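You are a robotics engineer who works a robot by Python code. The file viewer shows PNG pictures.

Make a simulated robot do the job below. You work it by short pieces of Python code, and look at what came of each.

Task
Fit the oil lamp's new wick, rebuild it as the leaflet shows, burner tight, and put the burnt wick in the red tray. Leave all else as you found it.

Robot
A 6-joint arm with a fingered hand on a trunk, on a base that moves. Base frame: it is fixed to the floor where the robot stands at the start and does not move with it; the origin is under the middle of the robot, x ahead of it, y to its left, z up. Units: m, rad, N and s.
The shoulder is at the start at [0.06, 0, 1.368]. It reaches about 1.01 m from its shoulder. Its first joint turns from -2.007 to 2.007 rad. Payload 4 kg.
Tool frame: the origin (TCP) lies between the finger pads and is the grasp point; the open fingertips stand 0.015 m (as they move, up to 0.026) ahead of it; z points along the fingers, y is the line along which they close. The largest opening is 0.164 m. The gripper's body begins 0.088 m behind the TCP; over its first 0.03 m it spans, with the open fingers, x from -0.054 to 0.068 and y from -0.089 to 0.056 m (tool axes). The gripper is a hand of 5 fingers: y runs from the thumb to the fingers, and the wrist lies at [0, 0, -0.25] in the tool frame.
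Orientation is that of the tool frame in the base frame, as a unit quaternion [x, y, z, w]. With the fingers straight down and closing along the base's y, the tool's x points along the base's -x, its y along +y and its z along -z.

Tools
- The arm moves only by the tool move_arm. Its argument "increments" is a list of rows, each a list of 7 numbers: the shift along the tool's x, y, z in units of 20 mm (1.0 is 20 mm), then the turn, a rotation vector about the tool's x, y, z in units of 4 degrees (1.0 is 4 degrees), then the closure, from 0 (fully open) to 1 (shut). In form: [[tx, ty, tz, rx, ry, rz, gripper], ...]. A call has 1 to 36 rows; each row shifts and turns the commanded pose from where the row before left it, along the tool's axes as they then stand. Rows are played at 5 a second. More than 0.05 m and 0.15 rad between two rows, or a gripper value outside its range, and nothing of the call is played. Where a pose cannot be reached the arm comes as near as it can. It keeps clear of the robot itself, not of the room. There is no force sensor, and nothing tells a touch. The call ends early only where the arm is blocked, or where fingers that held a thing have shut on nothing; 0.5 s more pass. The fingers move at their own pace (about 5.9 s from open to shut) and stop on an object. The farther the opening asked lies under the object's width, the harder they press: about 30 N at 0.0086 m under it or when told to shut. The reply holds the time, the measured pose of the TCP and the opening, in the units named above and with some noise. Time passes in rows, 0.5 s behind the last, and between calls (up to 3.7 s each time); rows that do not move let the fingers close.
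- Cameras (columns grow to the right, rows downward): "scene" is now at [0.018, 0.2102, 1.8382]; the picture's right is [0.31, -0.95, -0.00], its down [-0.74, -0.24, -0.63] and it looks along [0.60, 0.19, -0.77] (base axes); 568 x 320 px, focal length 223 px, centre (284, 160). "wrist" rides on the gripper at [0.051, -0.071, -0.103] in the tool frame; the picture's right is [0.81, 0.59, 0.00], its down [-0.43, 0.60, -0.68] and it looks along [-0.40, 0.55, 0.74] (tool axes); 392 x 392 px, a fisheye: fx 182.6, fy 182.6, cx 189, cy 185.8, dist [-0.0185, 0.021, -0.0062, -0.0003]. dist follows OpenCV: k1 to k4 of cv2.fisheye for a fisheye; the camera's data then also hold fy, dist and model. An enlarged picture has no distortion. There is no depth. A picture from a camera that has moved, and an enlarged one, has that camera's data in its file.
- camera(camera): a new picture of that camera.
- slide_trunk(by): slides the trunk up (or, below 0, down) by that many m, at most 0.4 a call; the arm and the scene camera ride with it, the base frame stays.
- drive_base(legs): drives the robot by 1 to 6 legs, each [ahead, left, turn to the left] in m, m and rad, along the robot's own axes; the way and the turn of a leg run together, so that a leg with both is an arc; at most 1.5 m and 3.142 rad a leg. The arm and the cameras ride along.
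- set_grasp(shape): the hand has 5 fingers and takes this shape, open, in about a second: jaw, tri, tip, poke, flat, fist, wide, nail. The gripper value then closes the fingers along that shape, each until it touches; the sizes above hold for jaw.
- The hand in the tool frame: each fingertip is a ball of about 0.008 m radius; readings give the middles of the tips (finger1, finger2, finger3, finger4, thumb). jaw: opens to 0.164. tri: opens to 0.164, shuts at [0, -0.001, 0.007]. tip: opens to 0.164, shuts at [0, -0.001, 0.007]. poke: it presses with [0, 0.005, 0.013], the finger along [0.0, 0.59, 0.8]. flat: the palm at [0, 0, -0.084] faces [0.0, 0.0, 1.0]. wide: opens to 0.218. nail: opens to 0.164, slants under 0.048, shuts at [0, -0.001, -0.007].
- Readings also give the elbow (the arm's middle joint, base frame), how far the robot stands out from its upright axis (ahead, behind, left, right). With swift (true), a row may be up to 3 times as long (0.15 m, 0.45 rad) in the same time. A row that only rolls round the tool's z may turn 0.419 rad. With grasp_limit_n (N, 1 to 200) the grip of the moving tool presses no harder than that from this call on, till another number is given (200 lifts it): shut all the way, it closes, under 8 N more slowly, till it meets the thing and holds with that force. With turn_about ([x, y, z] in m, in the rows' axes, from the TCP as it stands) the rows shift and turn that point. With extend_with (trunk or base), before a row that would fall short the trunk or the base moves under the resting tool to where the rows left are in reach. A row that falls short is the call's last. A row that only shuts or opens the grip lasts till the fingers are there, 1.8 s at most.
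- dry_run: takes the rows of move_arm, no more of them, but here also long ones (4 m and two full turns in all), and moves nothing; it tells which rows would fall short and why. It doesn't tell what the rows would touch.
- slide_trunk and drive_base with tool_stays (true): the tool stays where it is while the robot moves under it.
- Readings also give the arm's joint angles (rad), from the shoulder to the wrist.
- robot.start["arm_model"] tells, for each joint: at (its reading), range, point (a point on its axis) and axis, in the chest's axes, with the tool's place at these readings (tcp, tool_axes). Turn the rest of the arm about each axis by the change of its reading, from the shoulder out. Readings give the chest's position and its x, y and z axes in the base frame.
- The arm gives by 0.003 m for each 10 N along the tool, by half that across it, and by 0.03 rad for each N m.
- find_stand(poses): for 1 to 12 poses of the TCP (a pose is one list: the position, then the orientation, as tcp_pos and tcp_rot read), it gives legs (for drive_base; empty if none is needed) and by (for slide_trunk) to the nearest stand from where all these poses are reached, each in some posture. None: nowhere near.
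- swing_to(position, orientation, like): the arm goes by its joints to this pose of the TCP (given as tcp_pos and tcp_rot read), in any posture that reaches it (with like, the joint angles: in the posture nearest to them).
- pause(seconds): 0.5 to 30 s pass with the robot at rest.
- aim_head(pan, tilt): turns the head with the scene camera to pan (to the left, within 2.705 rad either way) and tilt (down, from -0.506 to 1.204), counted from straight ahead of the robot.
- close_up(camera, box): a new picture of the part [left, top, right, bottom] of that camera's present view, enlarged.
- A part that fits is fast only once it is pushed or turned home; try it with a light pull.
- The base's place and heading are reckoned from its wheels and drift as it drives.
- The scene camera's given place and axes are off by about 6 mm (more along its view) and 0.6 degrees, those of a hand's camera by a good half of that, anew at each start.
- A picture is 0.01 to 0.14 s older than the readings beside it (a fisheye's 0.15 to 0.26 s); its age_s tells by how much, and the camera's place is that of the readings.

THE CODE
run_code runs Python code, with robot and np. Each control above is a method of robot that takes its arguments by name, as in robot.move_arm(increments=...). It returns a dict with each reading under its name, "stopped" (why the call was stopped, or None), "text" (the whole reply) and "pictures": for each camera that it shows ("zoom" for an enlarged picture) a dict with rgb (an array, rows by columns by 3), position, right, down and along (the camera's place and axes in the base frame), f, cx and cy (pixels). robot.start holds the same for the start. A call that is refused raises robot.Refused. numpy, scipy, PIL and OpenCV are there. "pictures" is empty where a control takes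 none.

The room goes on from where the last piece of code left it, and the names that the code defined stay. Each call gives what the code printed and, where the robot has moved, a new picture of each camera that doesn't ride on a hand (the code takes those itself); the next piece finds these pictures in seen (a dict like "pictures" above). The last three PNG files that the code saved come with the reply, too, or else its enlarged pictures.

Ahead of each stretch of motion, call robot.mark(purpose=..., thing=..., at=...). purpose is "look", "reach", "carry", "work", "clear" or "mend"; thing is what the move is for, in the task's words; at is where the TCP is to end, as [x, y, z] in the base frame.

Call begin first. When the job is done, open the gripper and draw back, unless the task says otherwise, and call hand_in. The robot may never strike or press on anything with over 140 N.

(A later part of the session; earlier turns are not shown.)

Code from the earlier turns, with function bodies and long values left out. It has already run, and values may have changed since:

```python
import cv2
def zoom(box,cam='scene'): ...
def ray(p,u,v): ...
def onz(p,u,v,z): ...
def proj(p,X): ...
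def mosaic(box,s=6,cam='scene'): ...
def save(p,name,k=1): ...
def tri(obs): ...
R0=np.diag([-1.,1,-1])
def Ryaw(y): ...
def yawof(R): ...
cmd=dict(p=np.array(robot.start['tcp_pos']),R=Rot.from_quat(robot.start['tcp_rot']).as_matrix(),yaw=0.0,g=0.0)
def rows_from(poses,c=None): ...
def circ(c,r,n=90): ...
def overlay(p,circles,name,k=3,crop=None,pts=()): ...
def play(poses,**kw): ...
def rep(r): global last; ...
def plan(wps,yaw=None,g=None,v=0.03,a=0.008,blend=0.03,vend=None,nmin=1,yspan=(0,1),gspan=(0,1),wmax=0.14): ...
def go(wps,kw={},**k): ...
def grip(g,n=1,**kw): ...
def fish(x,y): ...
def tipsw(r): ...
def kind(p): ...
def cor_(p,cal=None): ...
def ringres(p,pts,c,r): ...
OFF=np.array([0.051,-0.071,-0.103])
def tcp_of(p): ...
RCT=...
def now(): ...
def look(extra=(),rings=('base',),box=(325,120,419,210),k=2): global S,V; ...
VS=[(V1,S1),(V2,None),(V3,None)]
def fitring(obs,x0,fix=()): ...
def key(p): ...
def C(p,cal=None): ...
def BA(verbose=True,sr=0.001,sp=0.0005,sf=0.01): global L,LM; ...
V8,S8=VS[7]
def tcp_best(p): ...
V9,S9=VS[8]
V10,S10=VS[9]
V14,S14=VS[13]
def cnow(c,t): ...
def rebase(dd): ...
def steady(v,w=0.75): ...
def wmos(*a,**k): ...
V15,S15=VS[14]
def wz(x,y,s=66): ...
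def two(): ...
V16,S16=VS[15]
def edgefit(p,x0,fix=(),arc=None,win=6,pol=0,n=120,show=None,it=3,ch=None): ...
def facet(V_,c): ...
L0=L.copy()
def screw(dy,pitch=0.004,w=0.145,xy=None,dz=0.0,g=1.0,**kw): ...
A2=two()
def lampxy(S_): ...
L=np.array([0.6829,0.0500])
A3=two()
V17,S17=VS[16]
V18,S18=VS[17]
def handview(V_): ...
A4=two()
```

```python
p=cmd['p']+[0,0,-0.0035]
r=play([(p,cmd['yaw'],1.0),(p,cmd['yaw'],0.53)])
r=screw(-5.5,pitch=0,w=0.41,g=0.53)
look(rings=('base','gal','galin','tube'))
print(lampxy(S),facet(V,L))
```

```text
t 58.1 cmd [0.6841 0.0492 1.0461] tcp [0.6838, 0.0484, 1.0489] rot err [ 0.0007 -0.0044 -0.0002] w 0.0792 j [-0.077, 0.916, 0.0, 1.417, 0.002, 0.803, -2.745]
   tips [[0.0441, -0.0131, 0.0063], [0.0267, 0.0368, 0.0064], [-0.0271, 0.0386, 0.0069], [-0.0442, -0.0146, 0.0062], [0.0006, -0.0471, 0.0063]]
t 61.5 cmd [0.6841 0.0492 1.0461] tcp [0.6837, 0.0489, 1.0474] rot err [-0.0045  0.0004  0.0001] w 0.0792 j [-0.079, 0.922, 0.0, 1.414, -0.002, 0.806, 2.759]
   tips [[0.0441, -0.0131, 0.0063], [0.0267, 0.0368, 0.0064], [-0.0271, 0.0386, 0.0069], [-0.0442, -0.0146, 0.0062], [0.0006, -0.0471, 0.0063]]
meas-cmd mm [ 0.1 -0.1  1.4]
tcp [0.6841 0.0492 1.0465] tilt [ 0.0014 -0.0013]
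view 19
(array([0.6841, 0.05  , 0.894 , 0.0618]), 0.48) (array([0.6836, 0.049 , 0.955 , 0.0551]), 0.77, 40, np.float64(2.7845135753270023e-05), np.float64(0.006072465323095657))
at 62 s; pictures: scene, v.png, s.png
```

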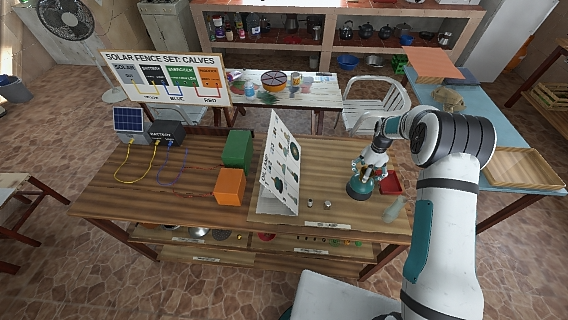

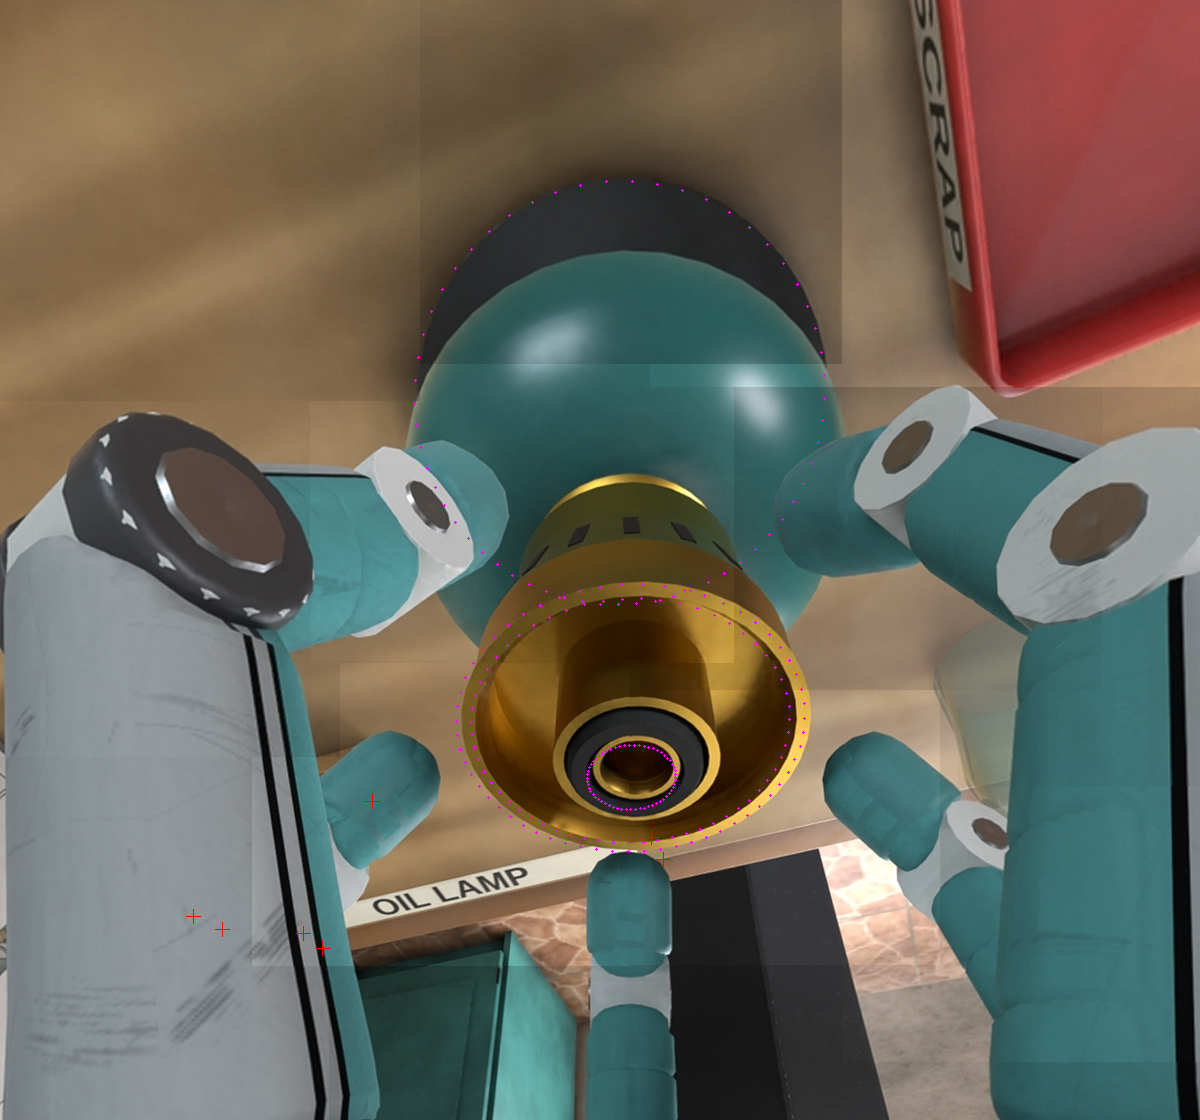

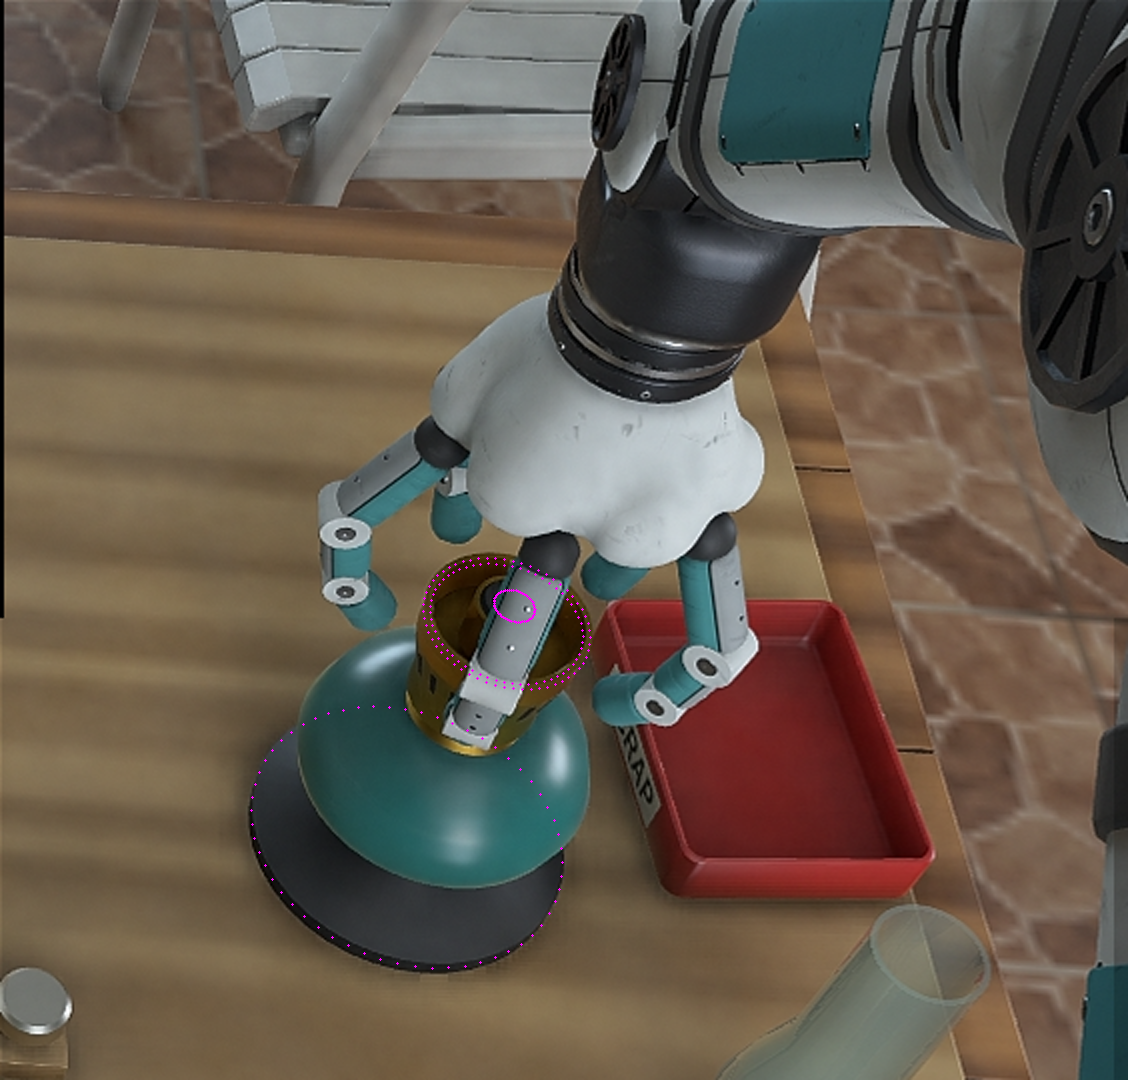

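```python
V20,S20=VS[19]
L=np.array([0.6837,0.0497])
def facet(V_,c,n=None):
    x,e,pts=edgefit(V_,[*c,0.955,0.056],fix=(2,),arc=[(-45,45)],win=12,pol=-1,n=400,ch=[-1,1,0.5],it=4)
    q=C(V_);g=cv2.GaussianBlur(V_['rgb'].astype(np.float32),(0,0),0.8)@np.float32([-1,1,0.5])
    cen=proj(q,x[:3]);nn=pts-cen;nn/=np.linalg.norm(nn,axis=1)[:,None];t=np.arange(-4,4.01,0.25)
    P=pts[:,None]+t[None,:,None]*nn[:,None]-0.5
    sm=cv2.remap(g,P[...,0].astype(np.float32),P[...,1].astype(np.float32),cv2.INTER_LINEAR);w=np.clip(-np.gradient(sm,axis=1),0,None)**2
    pts=pts+((w*t).sum(1)/w.sum(1))[:,None]*nn
    X=np.array([onz(q,u,v,x[2]) for u,v in pts]);a=np.unwrap(np.arctan2(X[:,1]-x[1],X[:,0]-x[0]));rr=np.hypot(X[:,1]-x[1],X[:,0]-x[0])-x[3]
    rr=np.clip(rr,-0.0005,0.0005);rr-=np.polyval(np.polyfit(a-a.mean(),rr,4),a-a.mean())
    out={k:np.mean(rr*np.exp(1j*k*a)) for k in range(20,70)}
    nb=max(out,key=lambda k:abs(out[k]));n=n or nb
    return x,nb,round(abs(out[n])*1e6),round(float(np.angle(out[n])/n),3)
for V_,c in((V8,L0),(V9,L0),(V10,L0),(V14,L0),(V15,L0),(V16,L),(V17,L),(V18,L),(VS[18][0],L),(V20,L)):print(facet(V_,c),facet(V_,c,36)[2:],facet(V_,c,40)[2:])
```

```text
(array([0.6889, 0.0485, 0.955 , 0.0561]), 40, 34, 0.065) (2, -0.029) (34, 0.065)
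(array([0.6881, 0.0492, 0.955 , 0.056 ]), 40, 33, 0.065) (1, -0.002) (33, 0.065)
(array([0.6886, 0.0488, 0.955 , 0.056 ]), 40, 36, 0.065) (2, -0.002) (36, 0.065)
(array([0.6875, 0.0479, 0.955 , 0.056 ]), 40, 34, 0.065) (1, -0.065) (34, 0.065)
(array([0.6859, 0.0479, 0.955 , 0.056 ]), 40, 33, 0.062) (1, -0.062) (33, 0.062)
(array([0.6823, 0.0478, 0.955 , 0.0561]), 40, 35, 0.046) (1, -0.014) (35, 0.046)
(array([0.6834, 0.0486, 0.955 , 0.0558]), 40, 34, 0.067) (3, -0.084) (34, 0.067)
(array([0.6827, 0.0494, 0.955 , 0.056 ]), 40, 33, -0.06) (3, 0.023) (33, -0.06)
(array([0.6826, 0.0503, 0.955 , 0.0559]), 40, 35, 0.071) (0, 0.081) (35, 0.071)
(array([0.6831, 0.0491, 0.955 , 0.0556]), 40, 31, 0.013) (0, -0.065) (31, 0.013)
at 62 s; pictures: none, as the robot has not moved
```

```python
rebase([-0.0002,0,0.0012])
p=np.array([*L,1.0462])
r=play([(p,cmd['yaw'],0.56),(p,cmd['yaw'],1.0),(p,cmd['yaw'],1.0)],grasp_limit_n=22)
A5=two()
r=screw(2.75,pitch=0.0025)
A6=two()
look(rings=('base','gal','galin','tube'))
save(np.vstack([A5,A6]),'a.png',2)
save(np.hstack([s_['rgb'][460:570,540:740] for s_ in(V18,V20,V)]),'v.png',2)
print(lampxy(S),facet(V,L,40))
```

```text
t 63.6 cmd [0.6837 0.0497 1.0462] tcp [0.6855, 0.0502, 1.0464] rot err [0.0028 0.0006 0.0001] w 0.0537 j [-0.079, 0.923, 0.0, 1.415, 0.0, 0.801, 2.756]
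   tips [[0.0319, -0.0107, 0.006], [0.0195, 0.0283, 0.0052], [-0.019, 0.0286, 0.0061], [-0.0305, -0.0097, 0.0055], [-0.0006, -0.0334, 0.007]]
t 68.0 cmd [0.6837 0.0497 1.0473] tcp [0.684, 0.0491, 1.047] rot err [-0.0029  0.0027  0.0014] w 0.0538 j [-0.077, 0.925, 0.0, 1.41, -0.003, 0.808, 0.007]
   tips [[0.0319, -0.0107, 0.006], [0.0195, 0.0283, 0.0052], [-0.0207, 0.0278, 0.0061], [-0.0304, -0.0114, 0.0058], [-0.0006, -0.0334, 0.007]]
meas-cmd mm [ 0.7 -0.4 -0.9]
tcp [0.6839 0.0496 1.047 ] tilt [-0.0017 -0.0022]
view 20
(array([0.6841, 0.05  , 0.894 , 0.0618]), 0.25) (array([0.6854, 0.049 , 0.955 , 0.056 ]), 40, 35, -0.051)
at 68 s; pictures: scene, s.png, a.png, v.png
```

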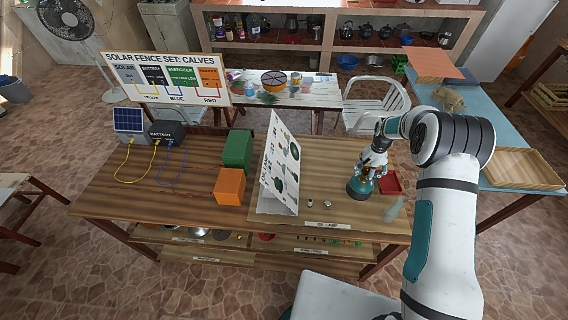

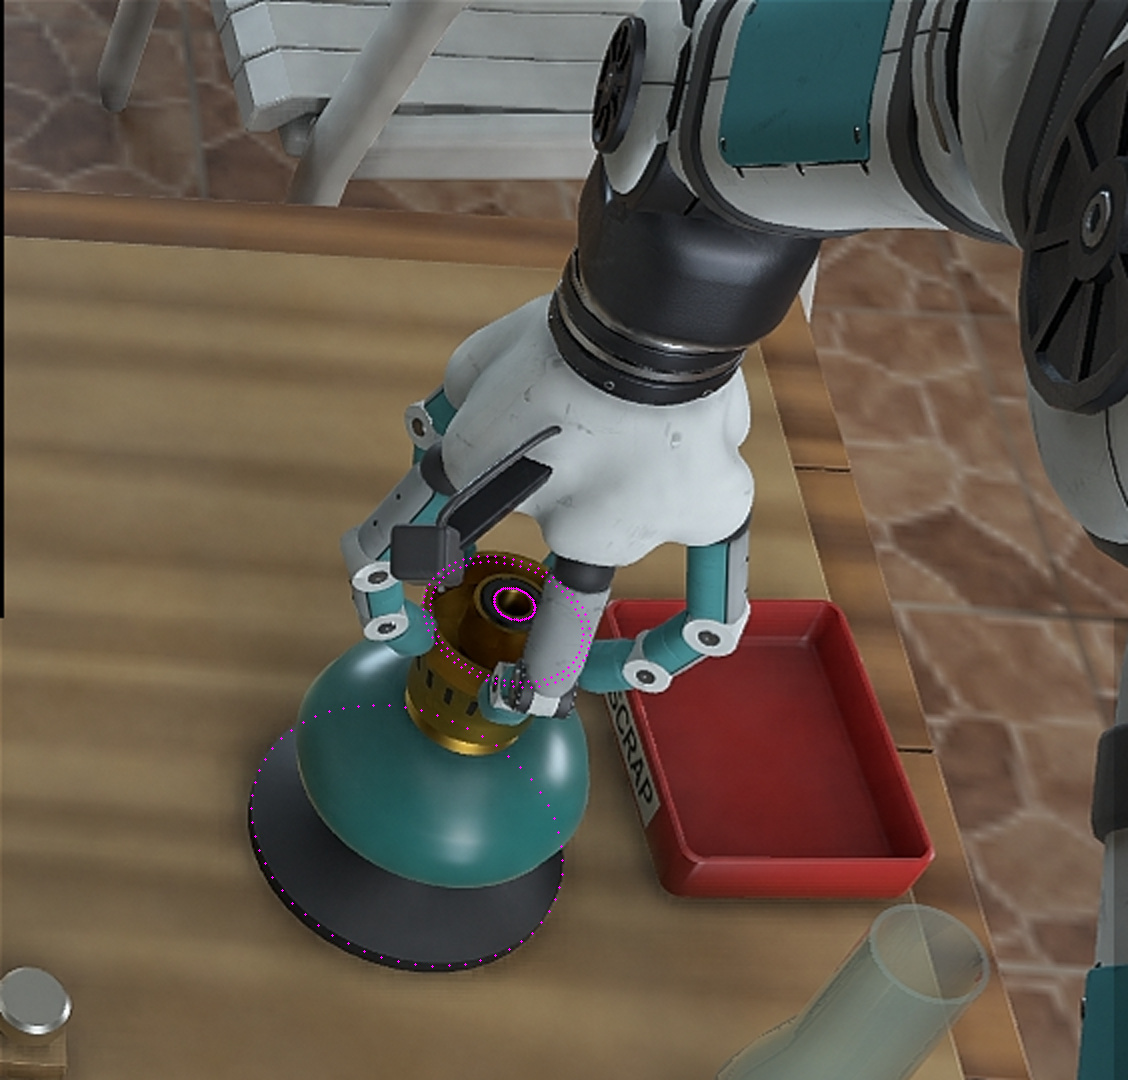

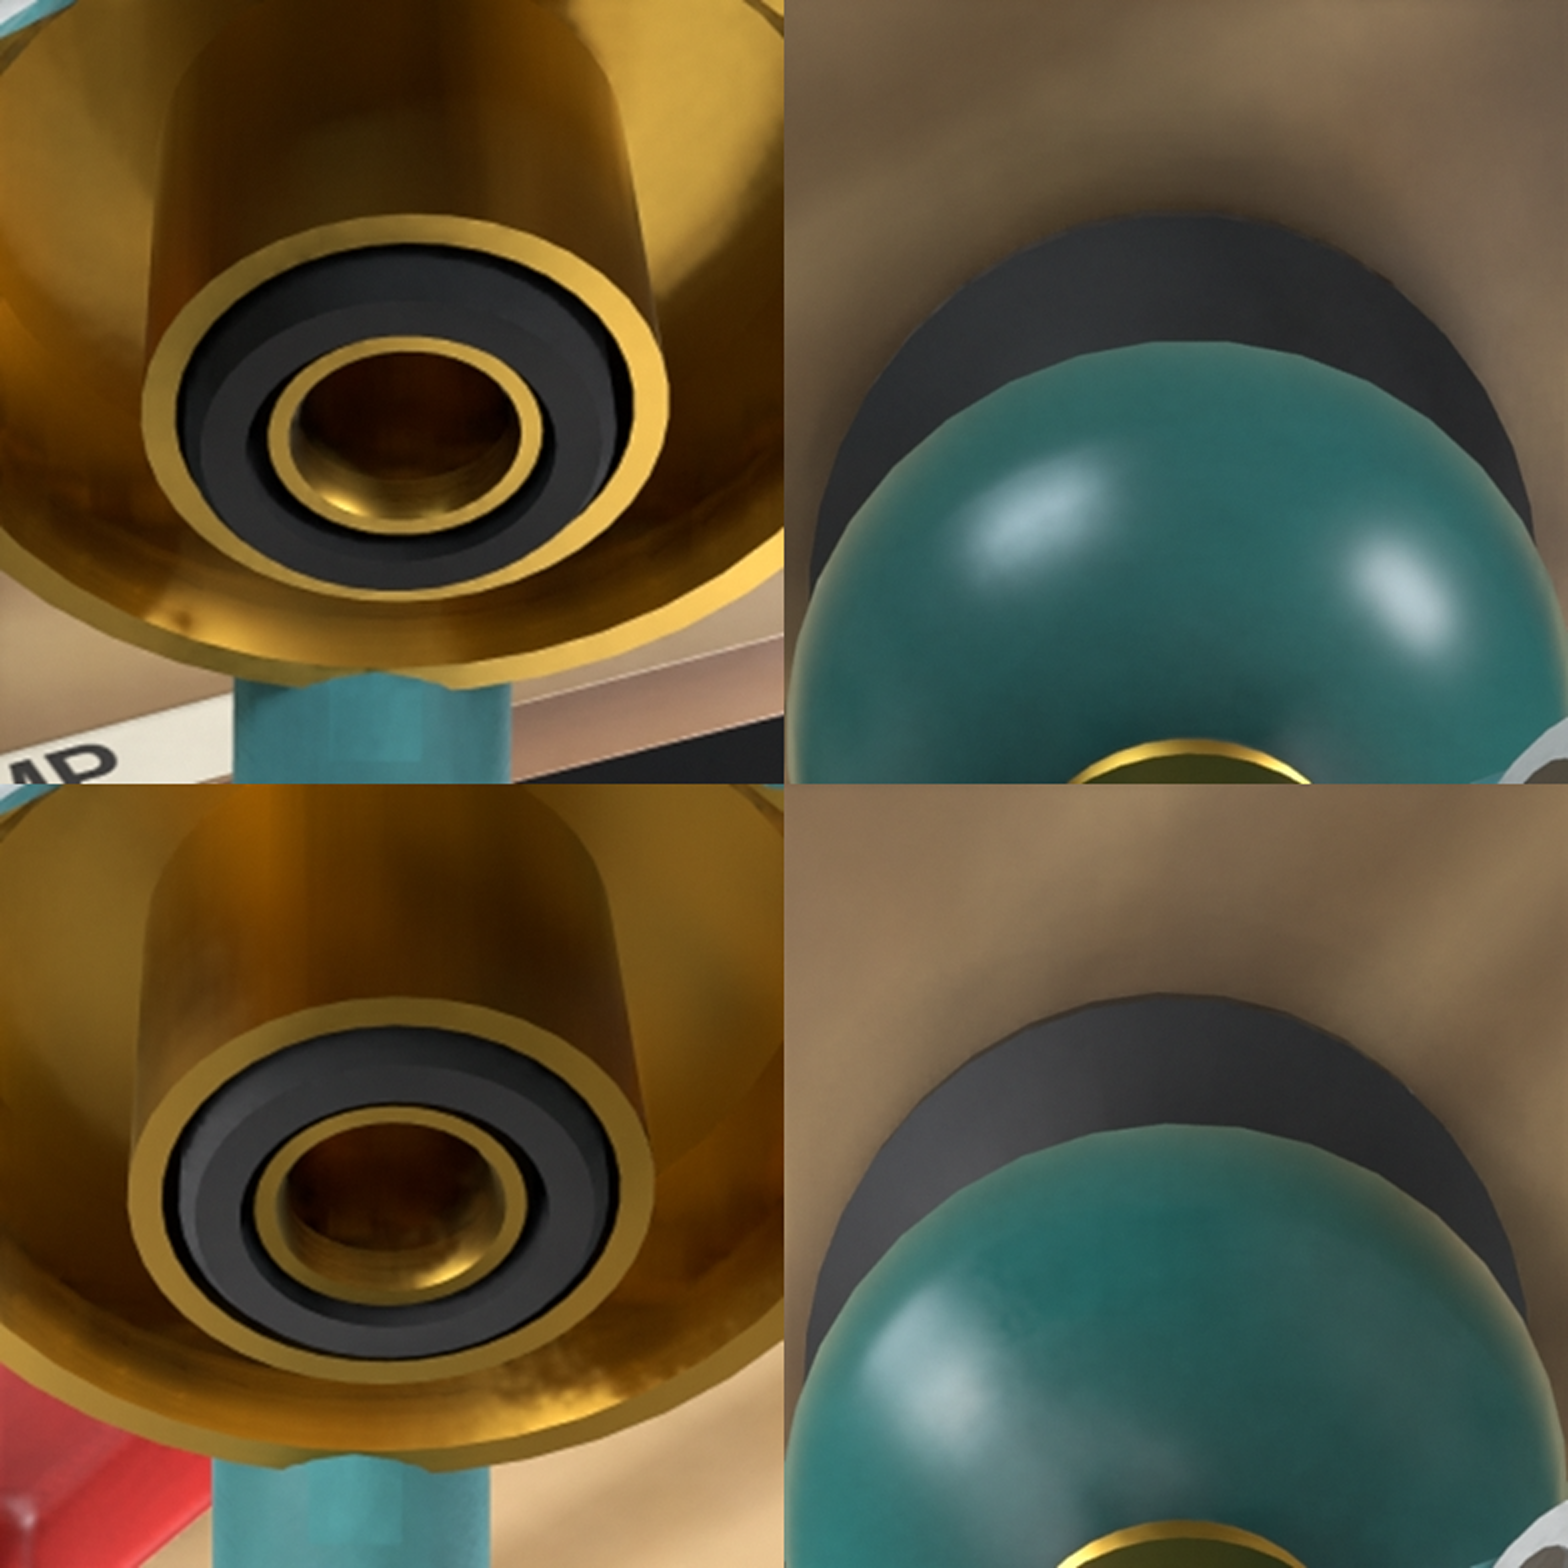

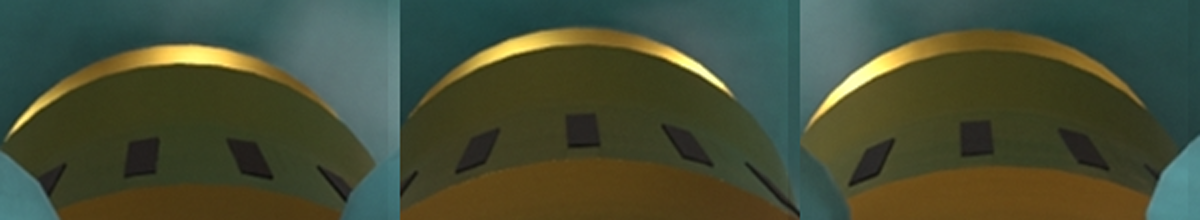

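```python
r=screw(2.75,pitch=0.0022)
A7=two()
r=go([cmd['p']+[0,0,0.002]],v=0.001,a=0.001)
A8=two()
look(rings=('base','gal','galin','tube'))
save(np.vstack([A7,A8]),'a.png',2)
save(np.hstack([s_['rgb'][460:570,540:740] for s_ in(V20,VS[20][0],V)]),'v.png',2)
print(lampxy(S),facet(V,L,40))
```

```text
t 72.3 cmd [0.6837 0.0497 1.0483] tcp [0.6855, 0.0499, 1.0478] rot err [-0.004   0.0021 -0.0002] w 0.0542 j [-0.08, 0.92, 0.0, 1.414, -0.005, 0.806, -2.737]
   tips [[0.0324, -0.0105, 0.0055], [0.0195, 0.0283, 0.0052], [-0.0207, 0.0278, 0.0061], [-0.0304, -0.0114, 0.0058], [-0.0006, -0.0334, 0.007]]
t 72.9 cmd [0.6837 0.0497 1.0503] tcp [0.6855, 0.0497, 1.048] rot err [-0.0028  0.0005 -0.0018] w 0.0542 j [-0.079, 0.918, 0.0, 1.417, -0.003, 0.805, -2.737]
   tips [[0.0324, -0.0105, 0.0055], [0.0195, 0.0283, 0.0052], [-0.0207, 0.0278, 0.0061], [-0.0304, -0.0114, 0.0058], [-0.0006, -0.0334, 0.007]]
meas-cmd mm [ 1.2  0.4 -2.3]
tcp [0.6849 0.0501 1.0479] tilt [-0.0004 -0.0062]
view 21
(array([0.6842, 0.05  , 0.894 , 0.0618]), 0.22) (array([0.6835, 0.0502, 0.955 , 0.0559]), 40, 36, 0.069)
at 73 s; pictures: scene, s.png, a.png, v.png
```

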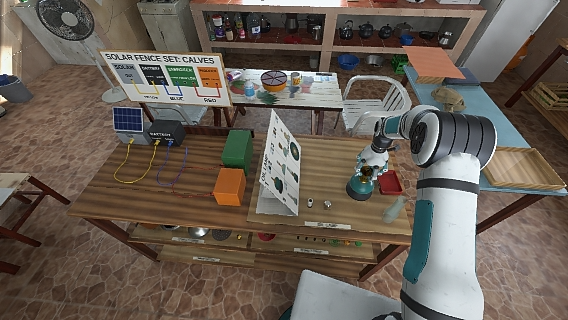

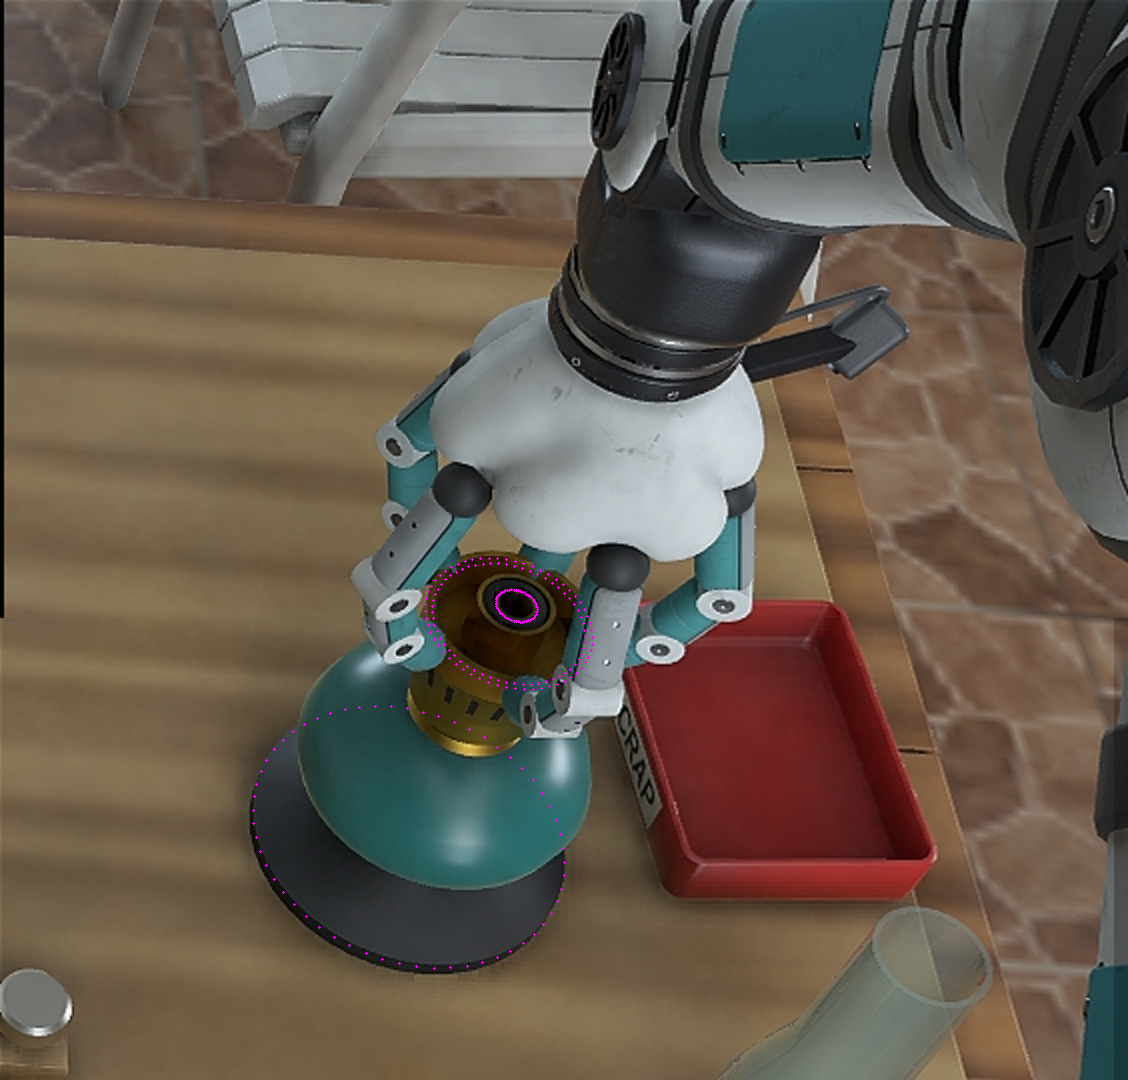

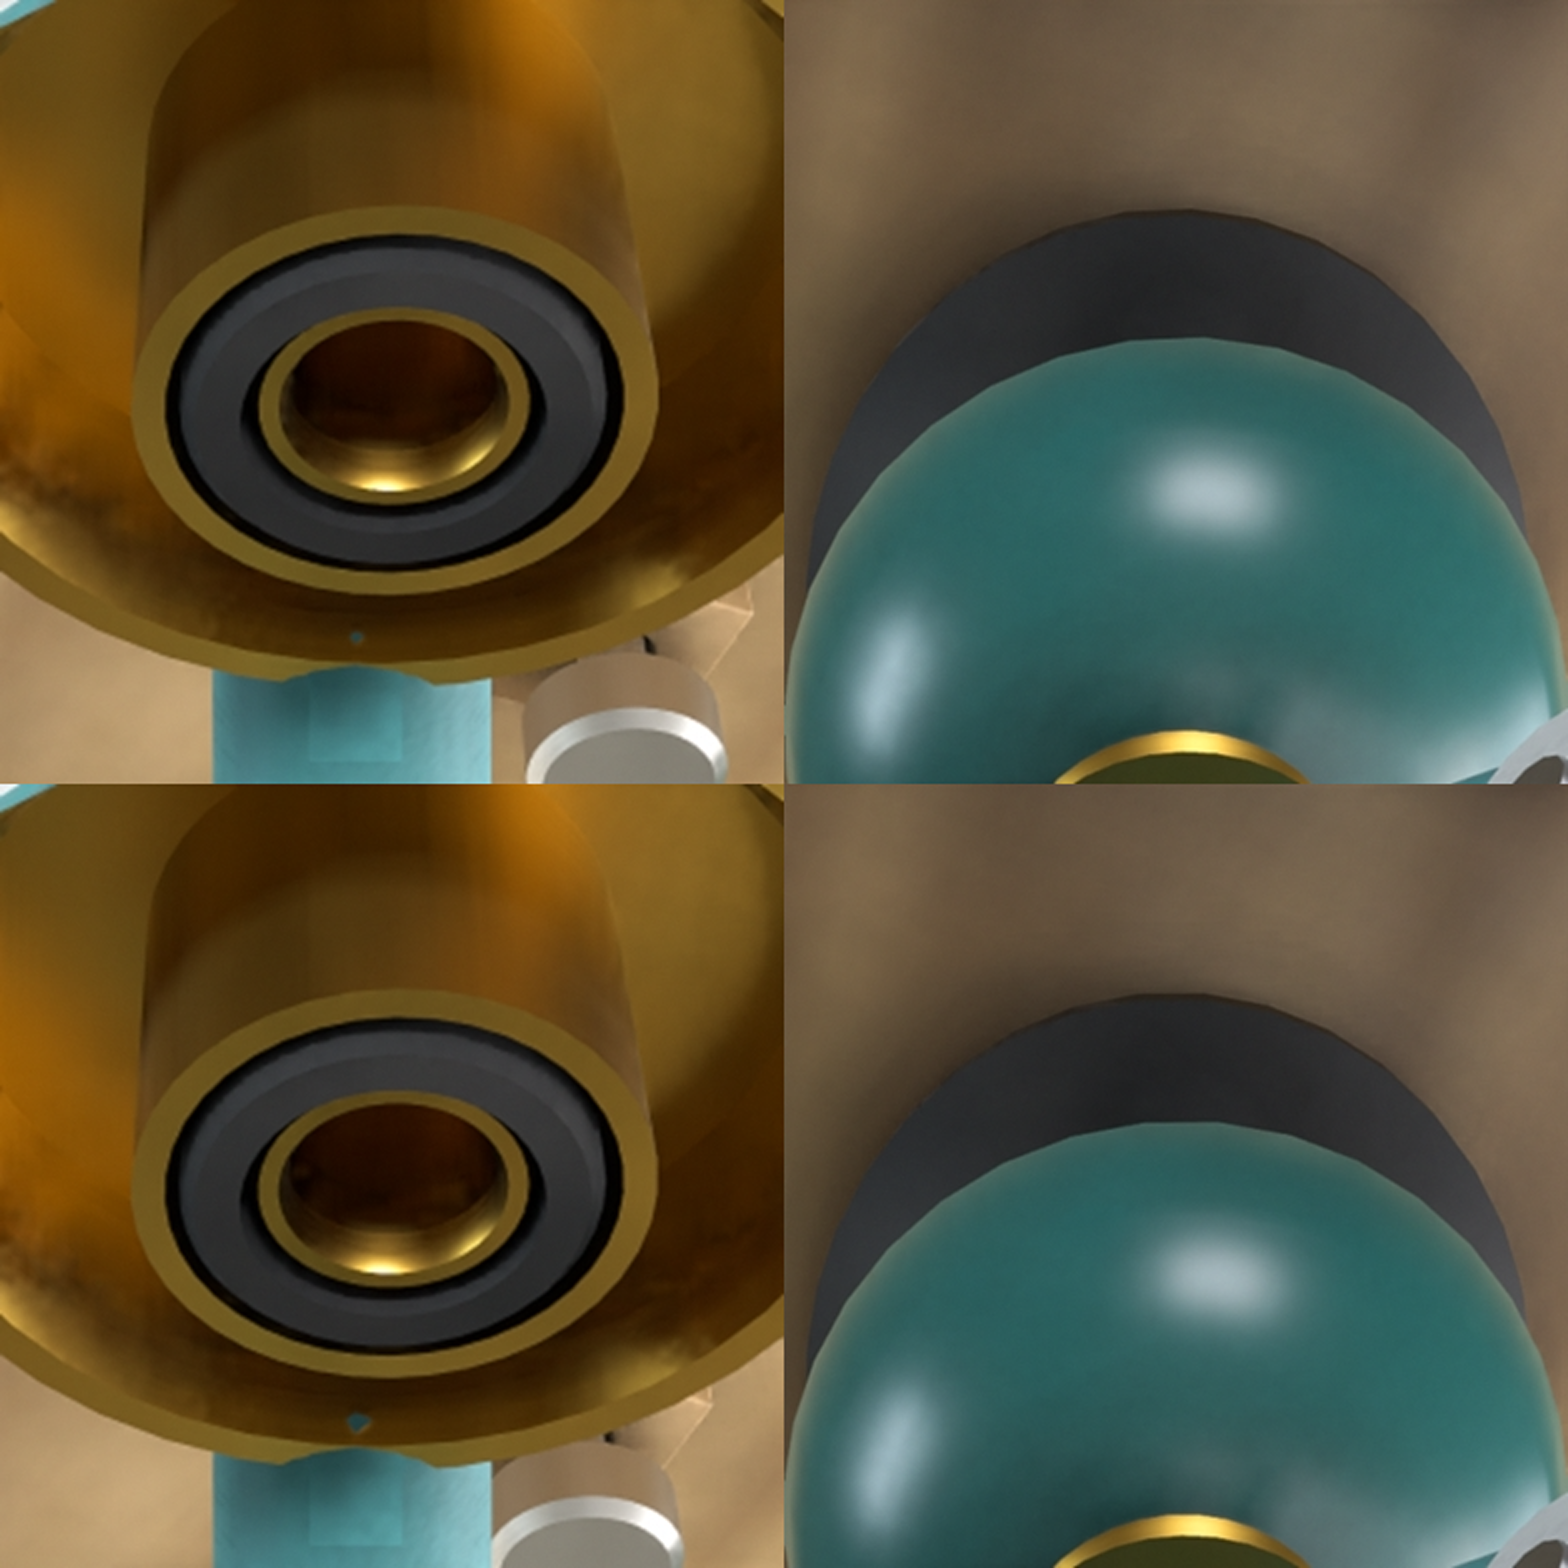

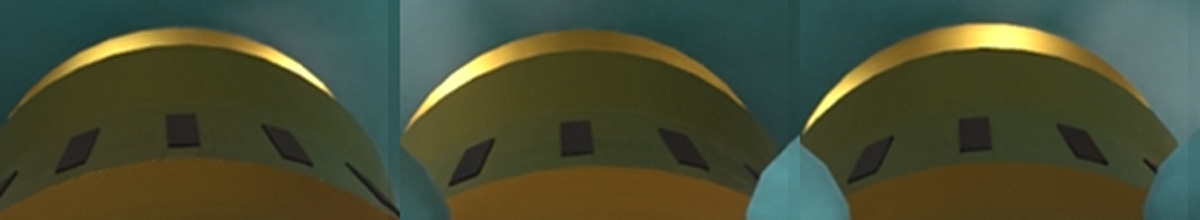

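```python
p=cmd['p']+[0,0,-0.002]
r=play([(p,cmd['yaw'],1.0),(p,cmd['yaw'],0.55)])
r=screw(-5.5,pitch=0,w=0.41,g=0.55)
r=grip(1.0,2,grasp_limit_n=22)
A9=two()
r=screw(2.75,pitch=0.002,dz=0.001)
A10=two()
look(rings=('base','gal','galin','tube'))
save(np.vstack([A9,A10]),'a.png',2)
save(np.hstack([s_['rgb'][460:570,540:740] for s_ in(V20,VS[21][0],V)]),'v.png',2)
print(lampxy(S),facet(V,L,40))
```

```text
t 74.4 cmd [0.6837 0.0497 1.0483] tcp [0.6835, 0.0501, 1.0513] rot err [-0.0044 -0.0007 -0.0018] w 0.0757 j [-0.08, 0.915, 0.0, 1.414, -0.007, 0.812, -2.735]
   tips [[0.0423, -0.0142, 0.0056], [0.027, 0.0373, 0.006], [-0.0275, 0.0369, 0.0055], [-0.0431, -0.0138, 0.0059], [-0.0001, -0.045, 0.0054]]
t 78.0 cmd [0.6837 0.0497 1.0483] tcp [0.6841, 0.0496, 1.0512] rot err [-0.0045  0.0004  0.0012] w 0.0752 j [-0.077, 0.916, 0.0, 1.414, -0.002, 0.81, 2.758]
   tips [[0.0423, -0.0142, 0.0056], [0.0273, 0.0353, 0.0073], [-0.0275, 0.0369, 0.0055], [-0.0438, -0.014, 0.0062], [-0.0001, -0.045, 0.0054]]
t 80.3 cmd [0.6837 0.0497 1.0483] tcp [0.6859, 0.0486, 1.0494] rot err [-0.0017  0.0011 -0.0043] w 0.0528 j [-0.077, 0.916, 0.0, 1.415, 0.0, 0.808, 2.759]
   tips [[0.0312, -0.0109, 0.0066], [0.0201, 0.0265, 0.0056], [-0.0193, 0.028, 0.0055], [-0.0324, -0.0104, 0.0056], [-0.0001, -0.0328, 0.0055]]
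t 84.7 cmd [0.6837 0.0497 1.0501] tcp [0.6839, 0.0493, 1.0497] rot err [-0.0041 -0.0044  0.0014] w 0.0528 j [-0.08, 0.911, 0.0, 1.424, -0.005, 0.801, 0.014]
   tips [[0.0312, -0.0109, 0.0066], [0.0192, 0.0277, 0.0057], [-0.02, 0.0285, 0.0059], [-0.0317, -0.0099, 0.0052], [-0.0001, -0.0328, 0.0055]]
meas-cmd mm [ 0.5 -0.  -0.4]
tcp [0.6839 0.0497 1.05  ] tilt [ 0.0031 -0.0032]
view 22
(array([0.684 , 0.0501, 0.894 , 0.0618]), 0.5) (array([0.6859, 0.0489, 0.955 , 0.0558]), 40, 33, -0.051)
at 85 s; pictures: scene, s.png, a.png, v.png
```

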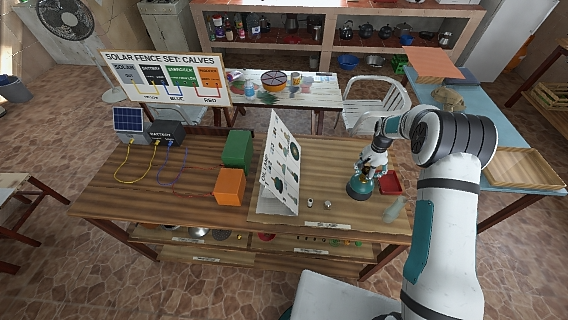

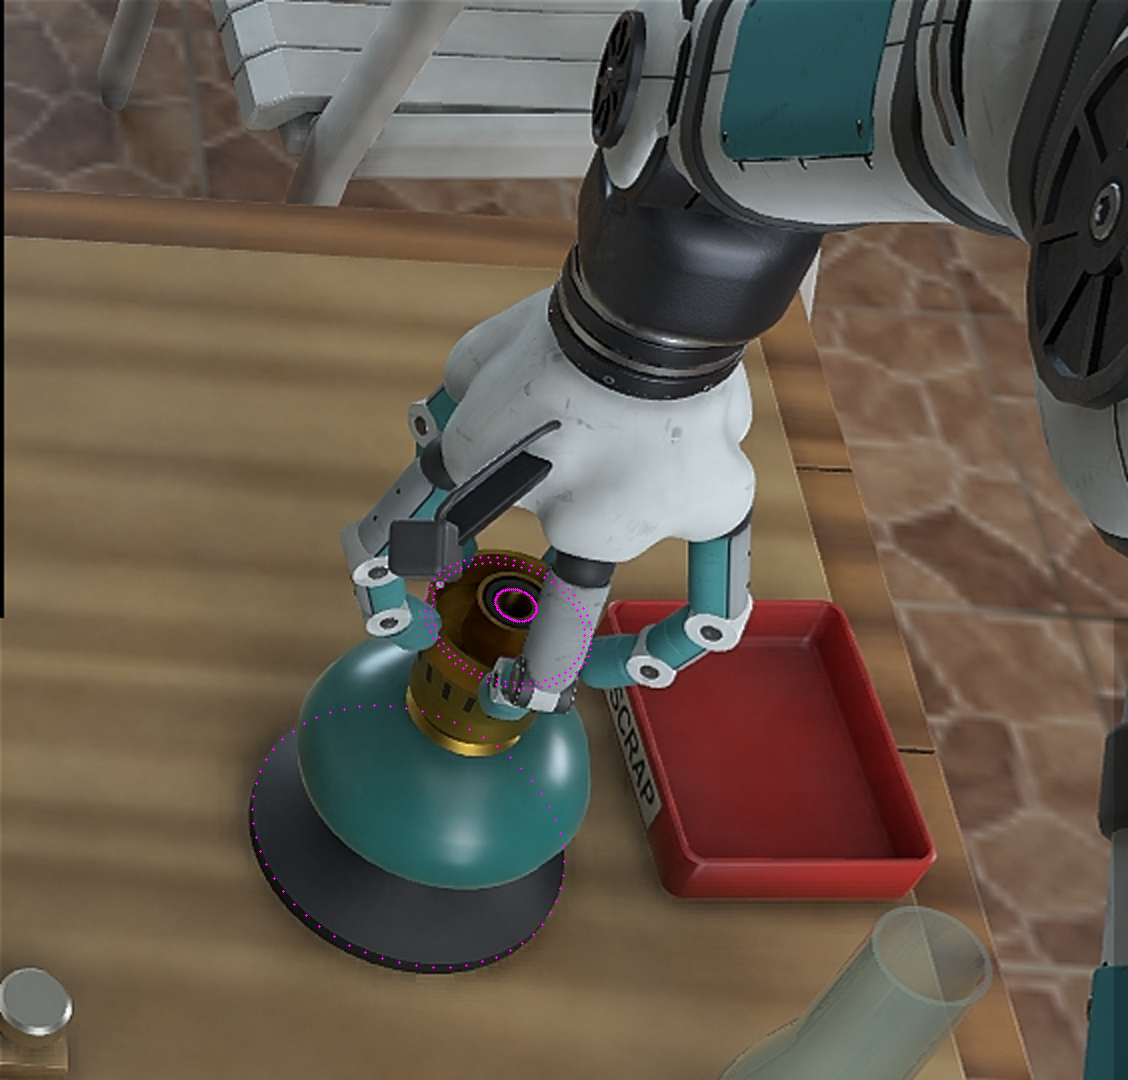

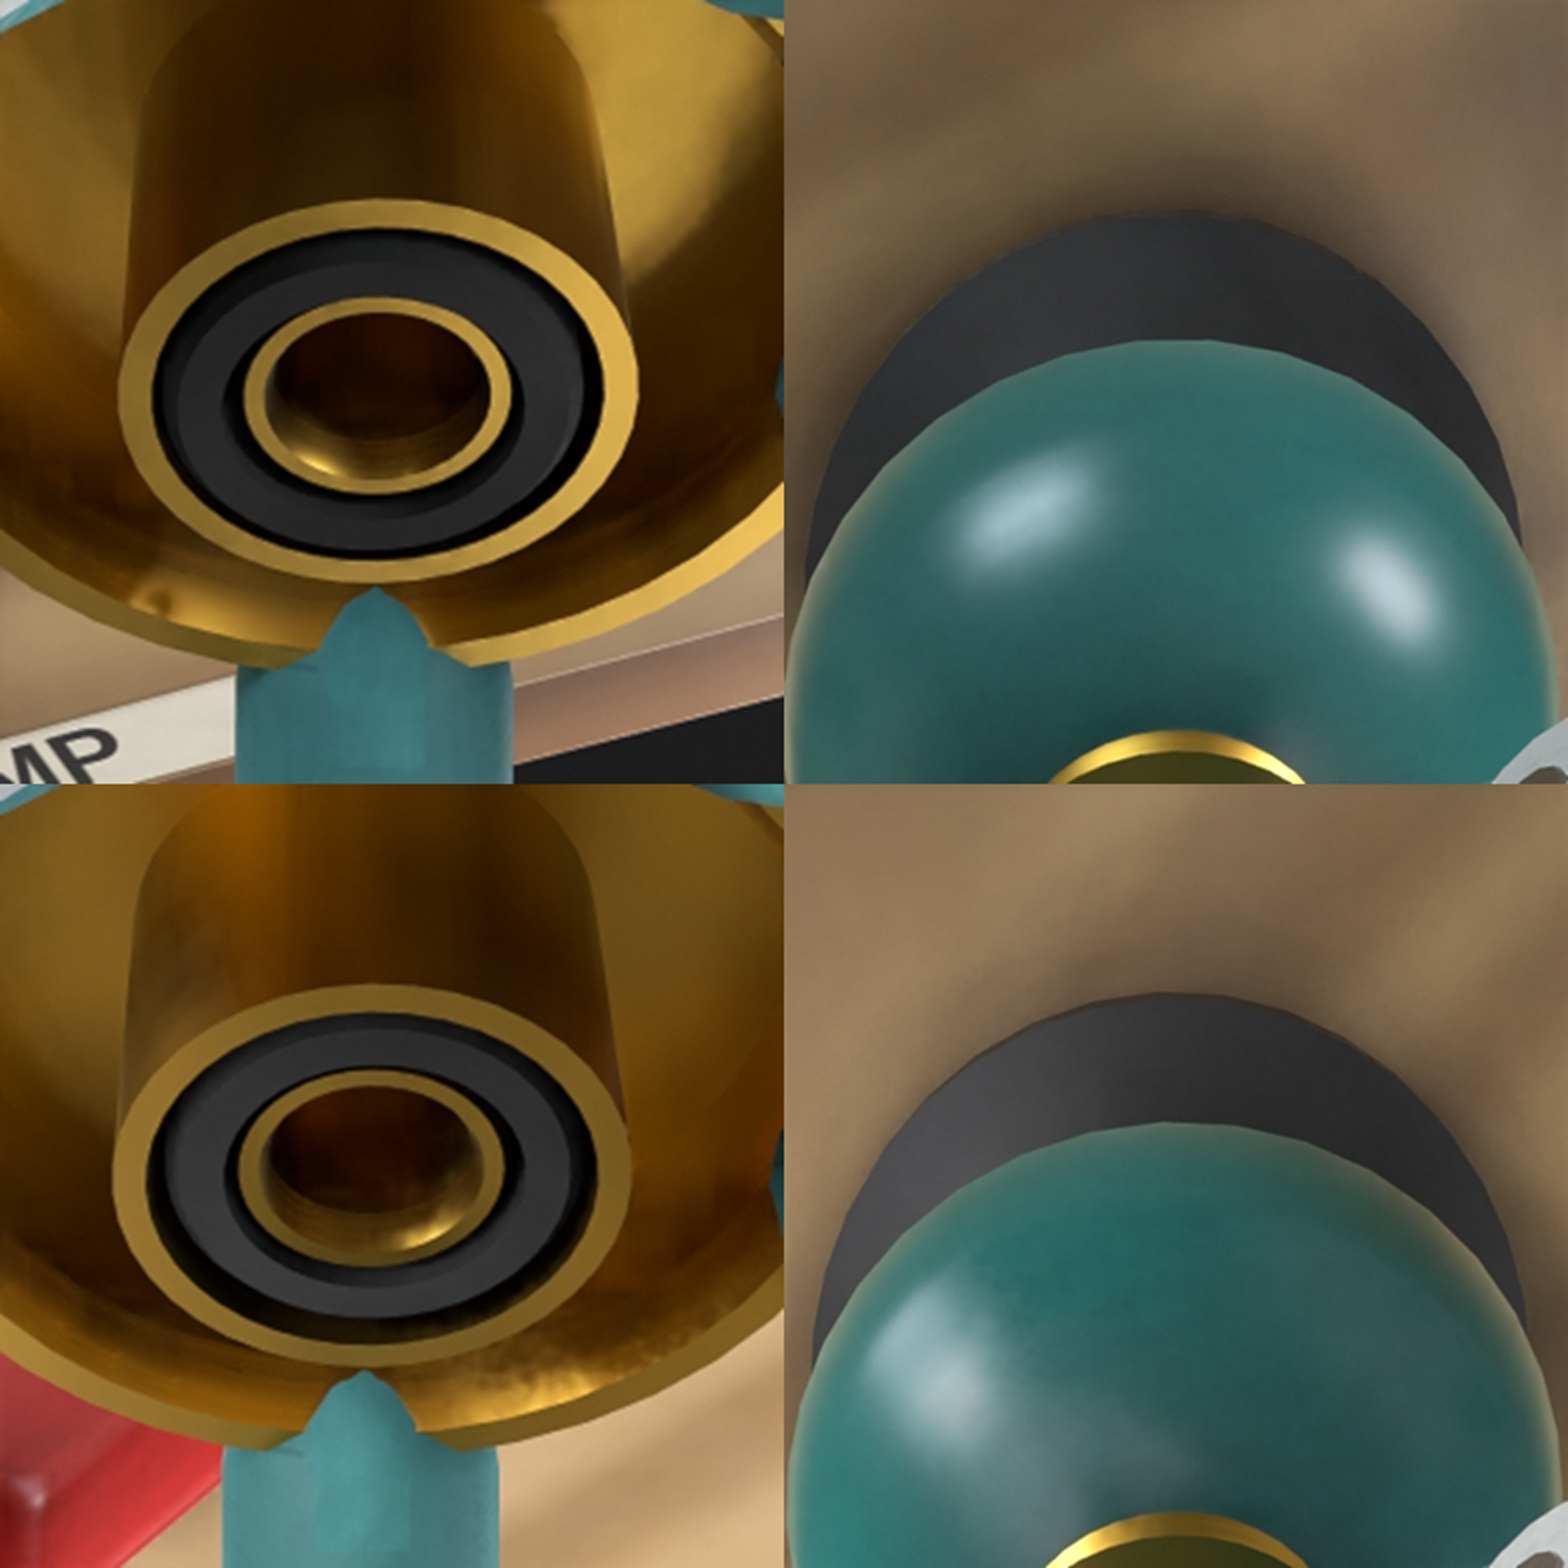

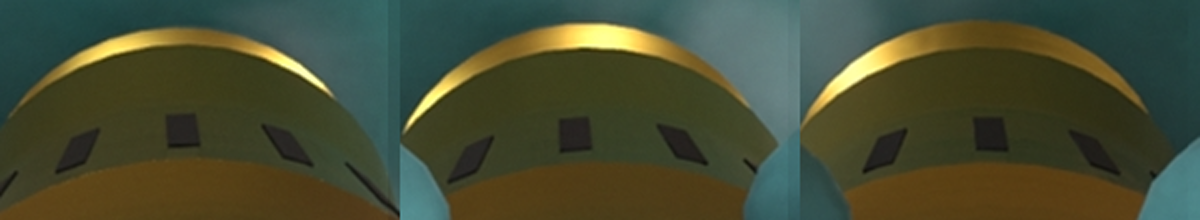

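```python
r=screw(2.8,pitch=0.002)
A11=two()
look(rings=('base','gal','galin','tube'))
save(np.vstack([A10,A11]),'a.png',2)
save(np.hstack([s_['rgb'][450:570,540:740] for s_ in(V20,VS[22][0],V)]),'v.png',2)
print(lampxy(S),facet(V,L,40))
```

```text
t 89.2 cmd [0.6837 0.0497 1.051 ] tcp [0.6831, 0.0495, 1.0507] rot err [0.0016 0.0012 0.0014] w 0.0528 j [-0.077, 0.913, 0.0, 1.419, 0.002, 0.806, -2.796]
   tips [[0.0312, -0.0109, 0.0066], [0.0204, 0.027, 0.0058], [-0.02, 0.0285, 0.0059], [-0.0317, -0.0099, 0.0052], [-0.0001, -0.0328, 0.0055]]
meas-cmd mm [ 0.6 -0.3 -0.6]
tcp [0.6839 0.0496 1.0508] tilt [0.0022 0.0015]
view 23
(array([0.6843, 0.0502, 0.894 , 0.0618]), 0.26) (array([0.6827, 0.0512, 0.955 , 0.0557]), 40, 33, -0.048)
at 89 s; pictures: scene, s.png, a.png, v.png
```

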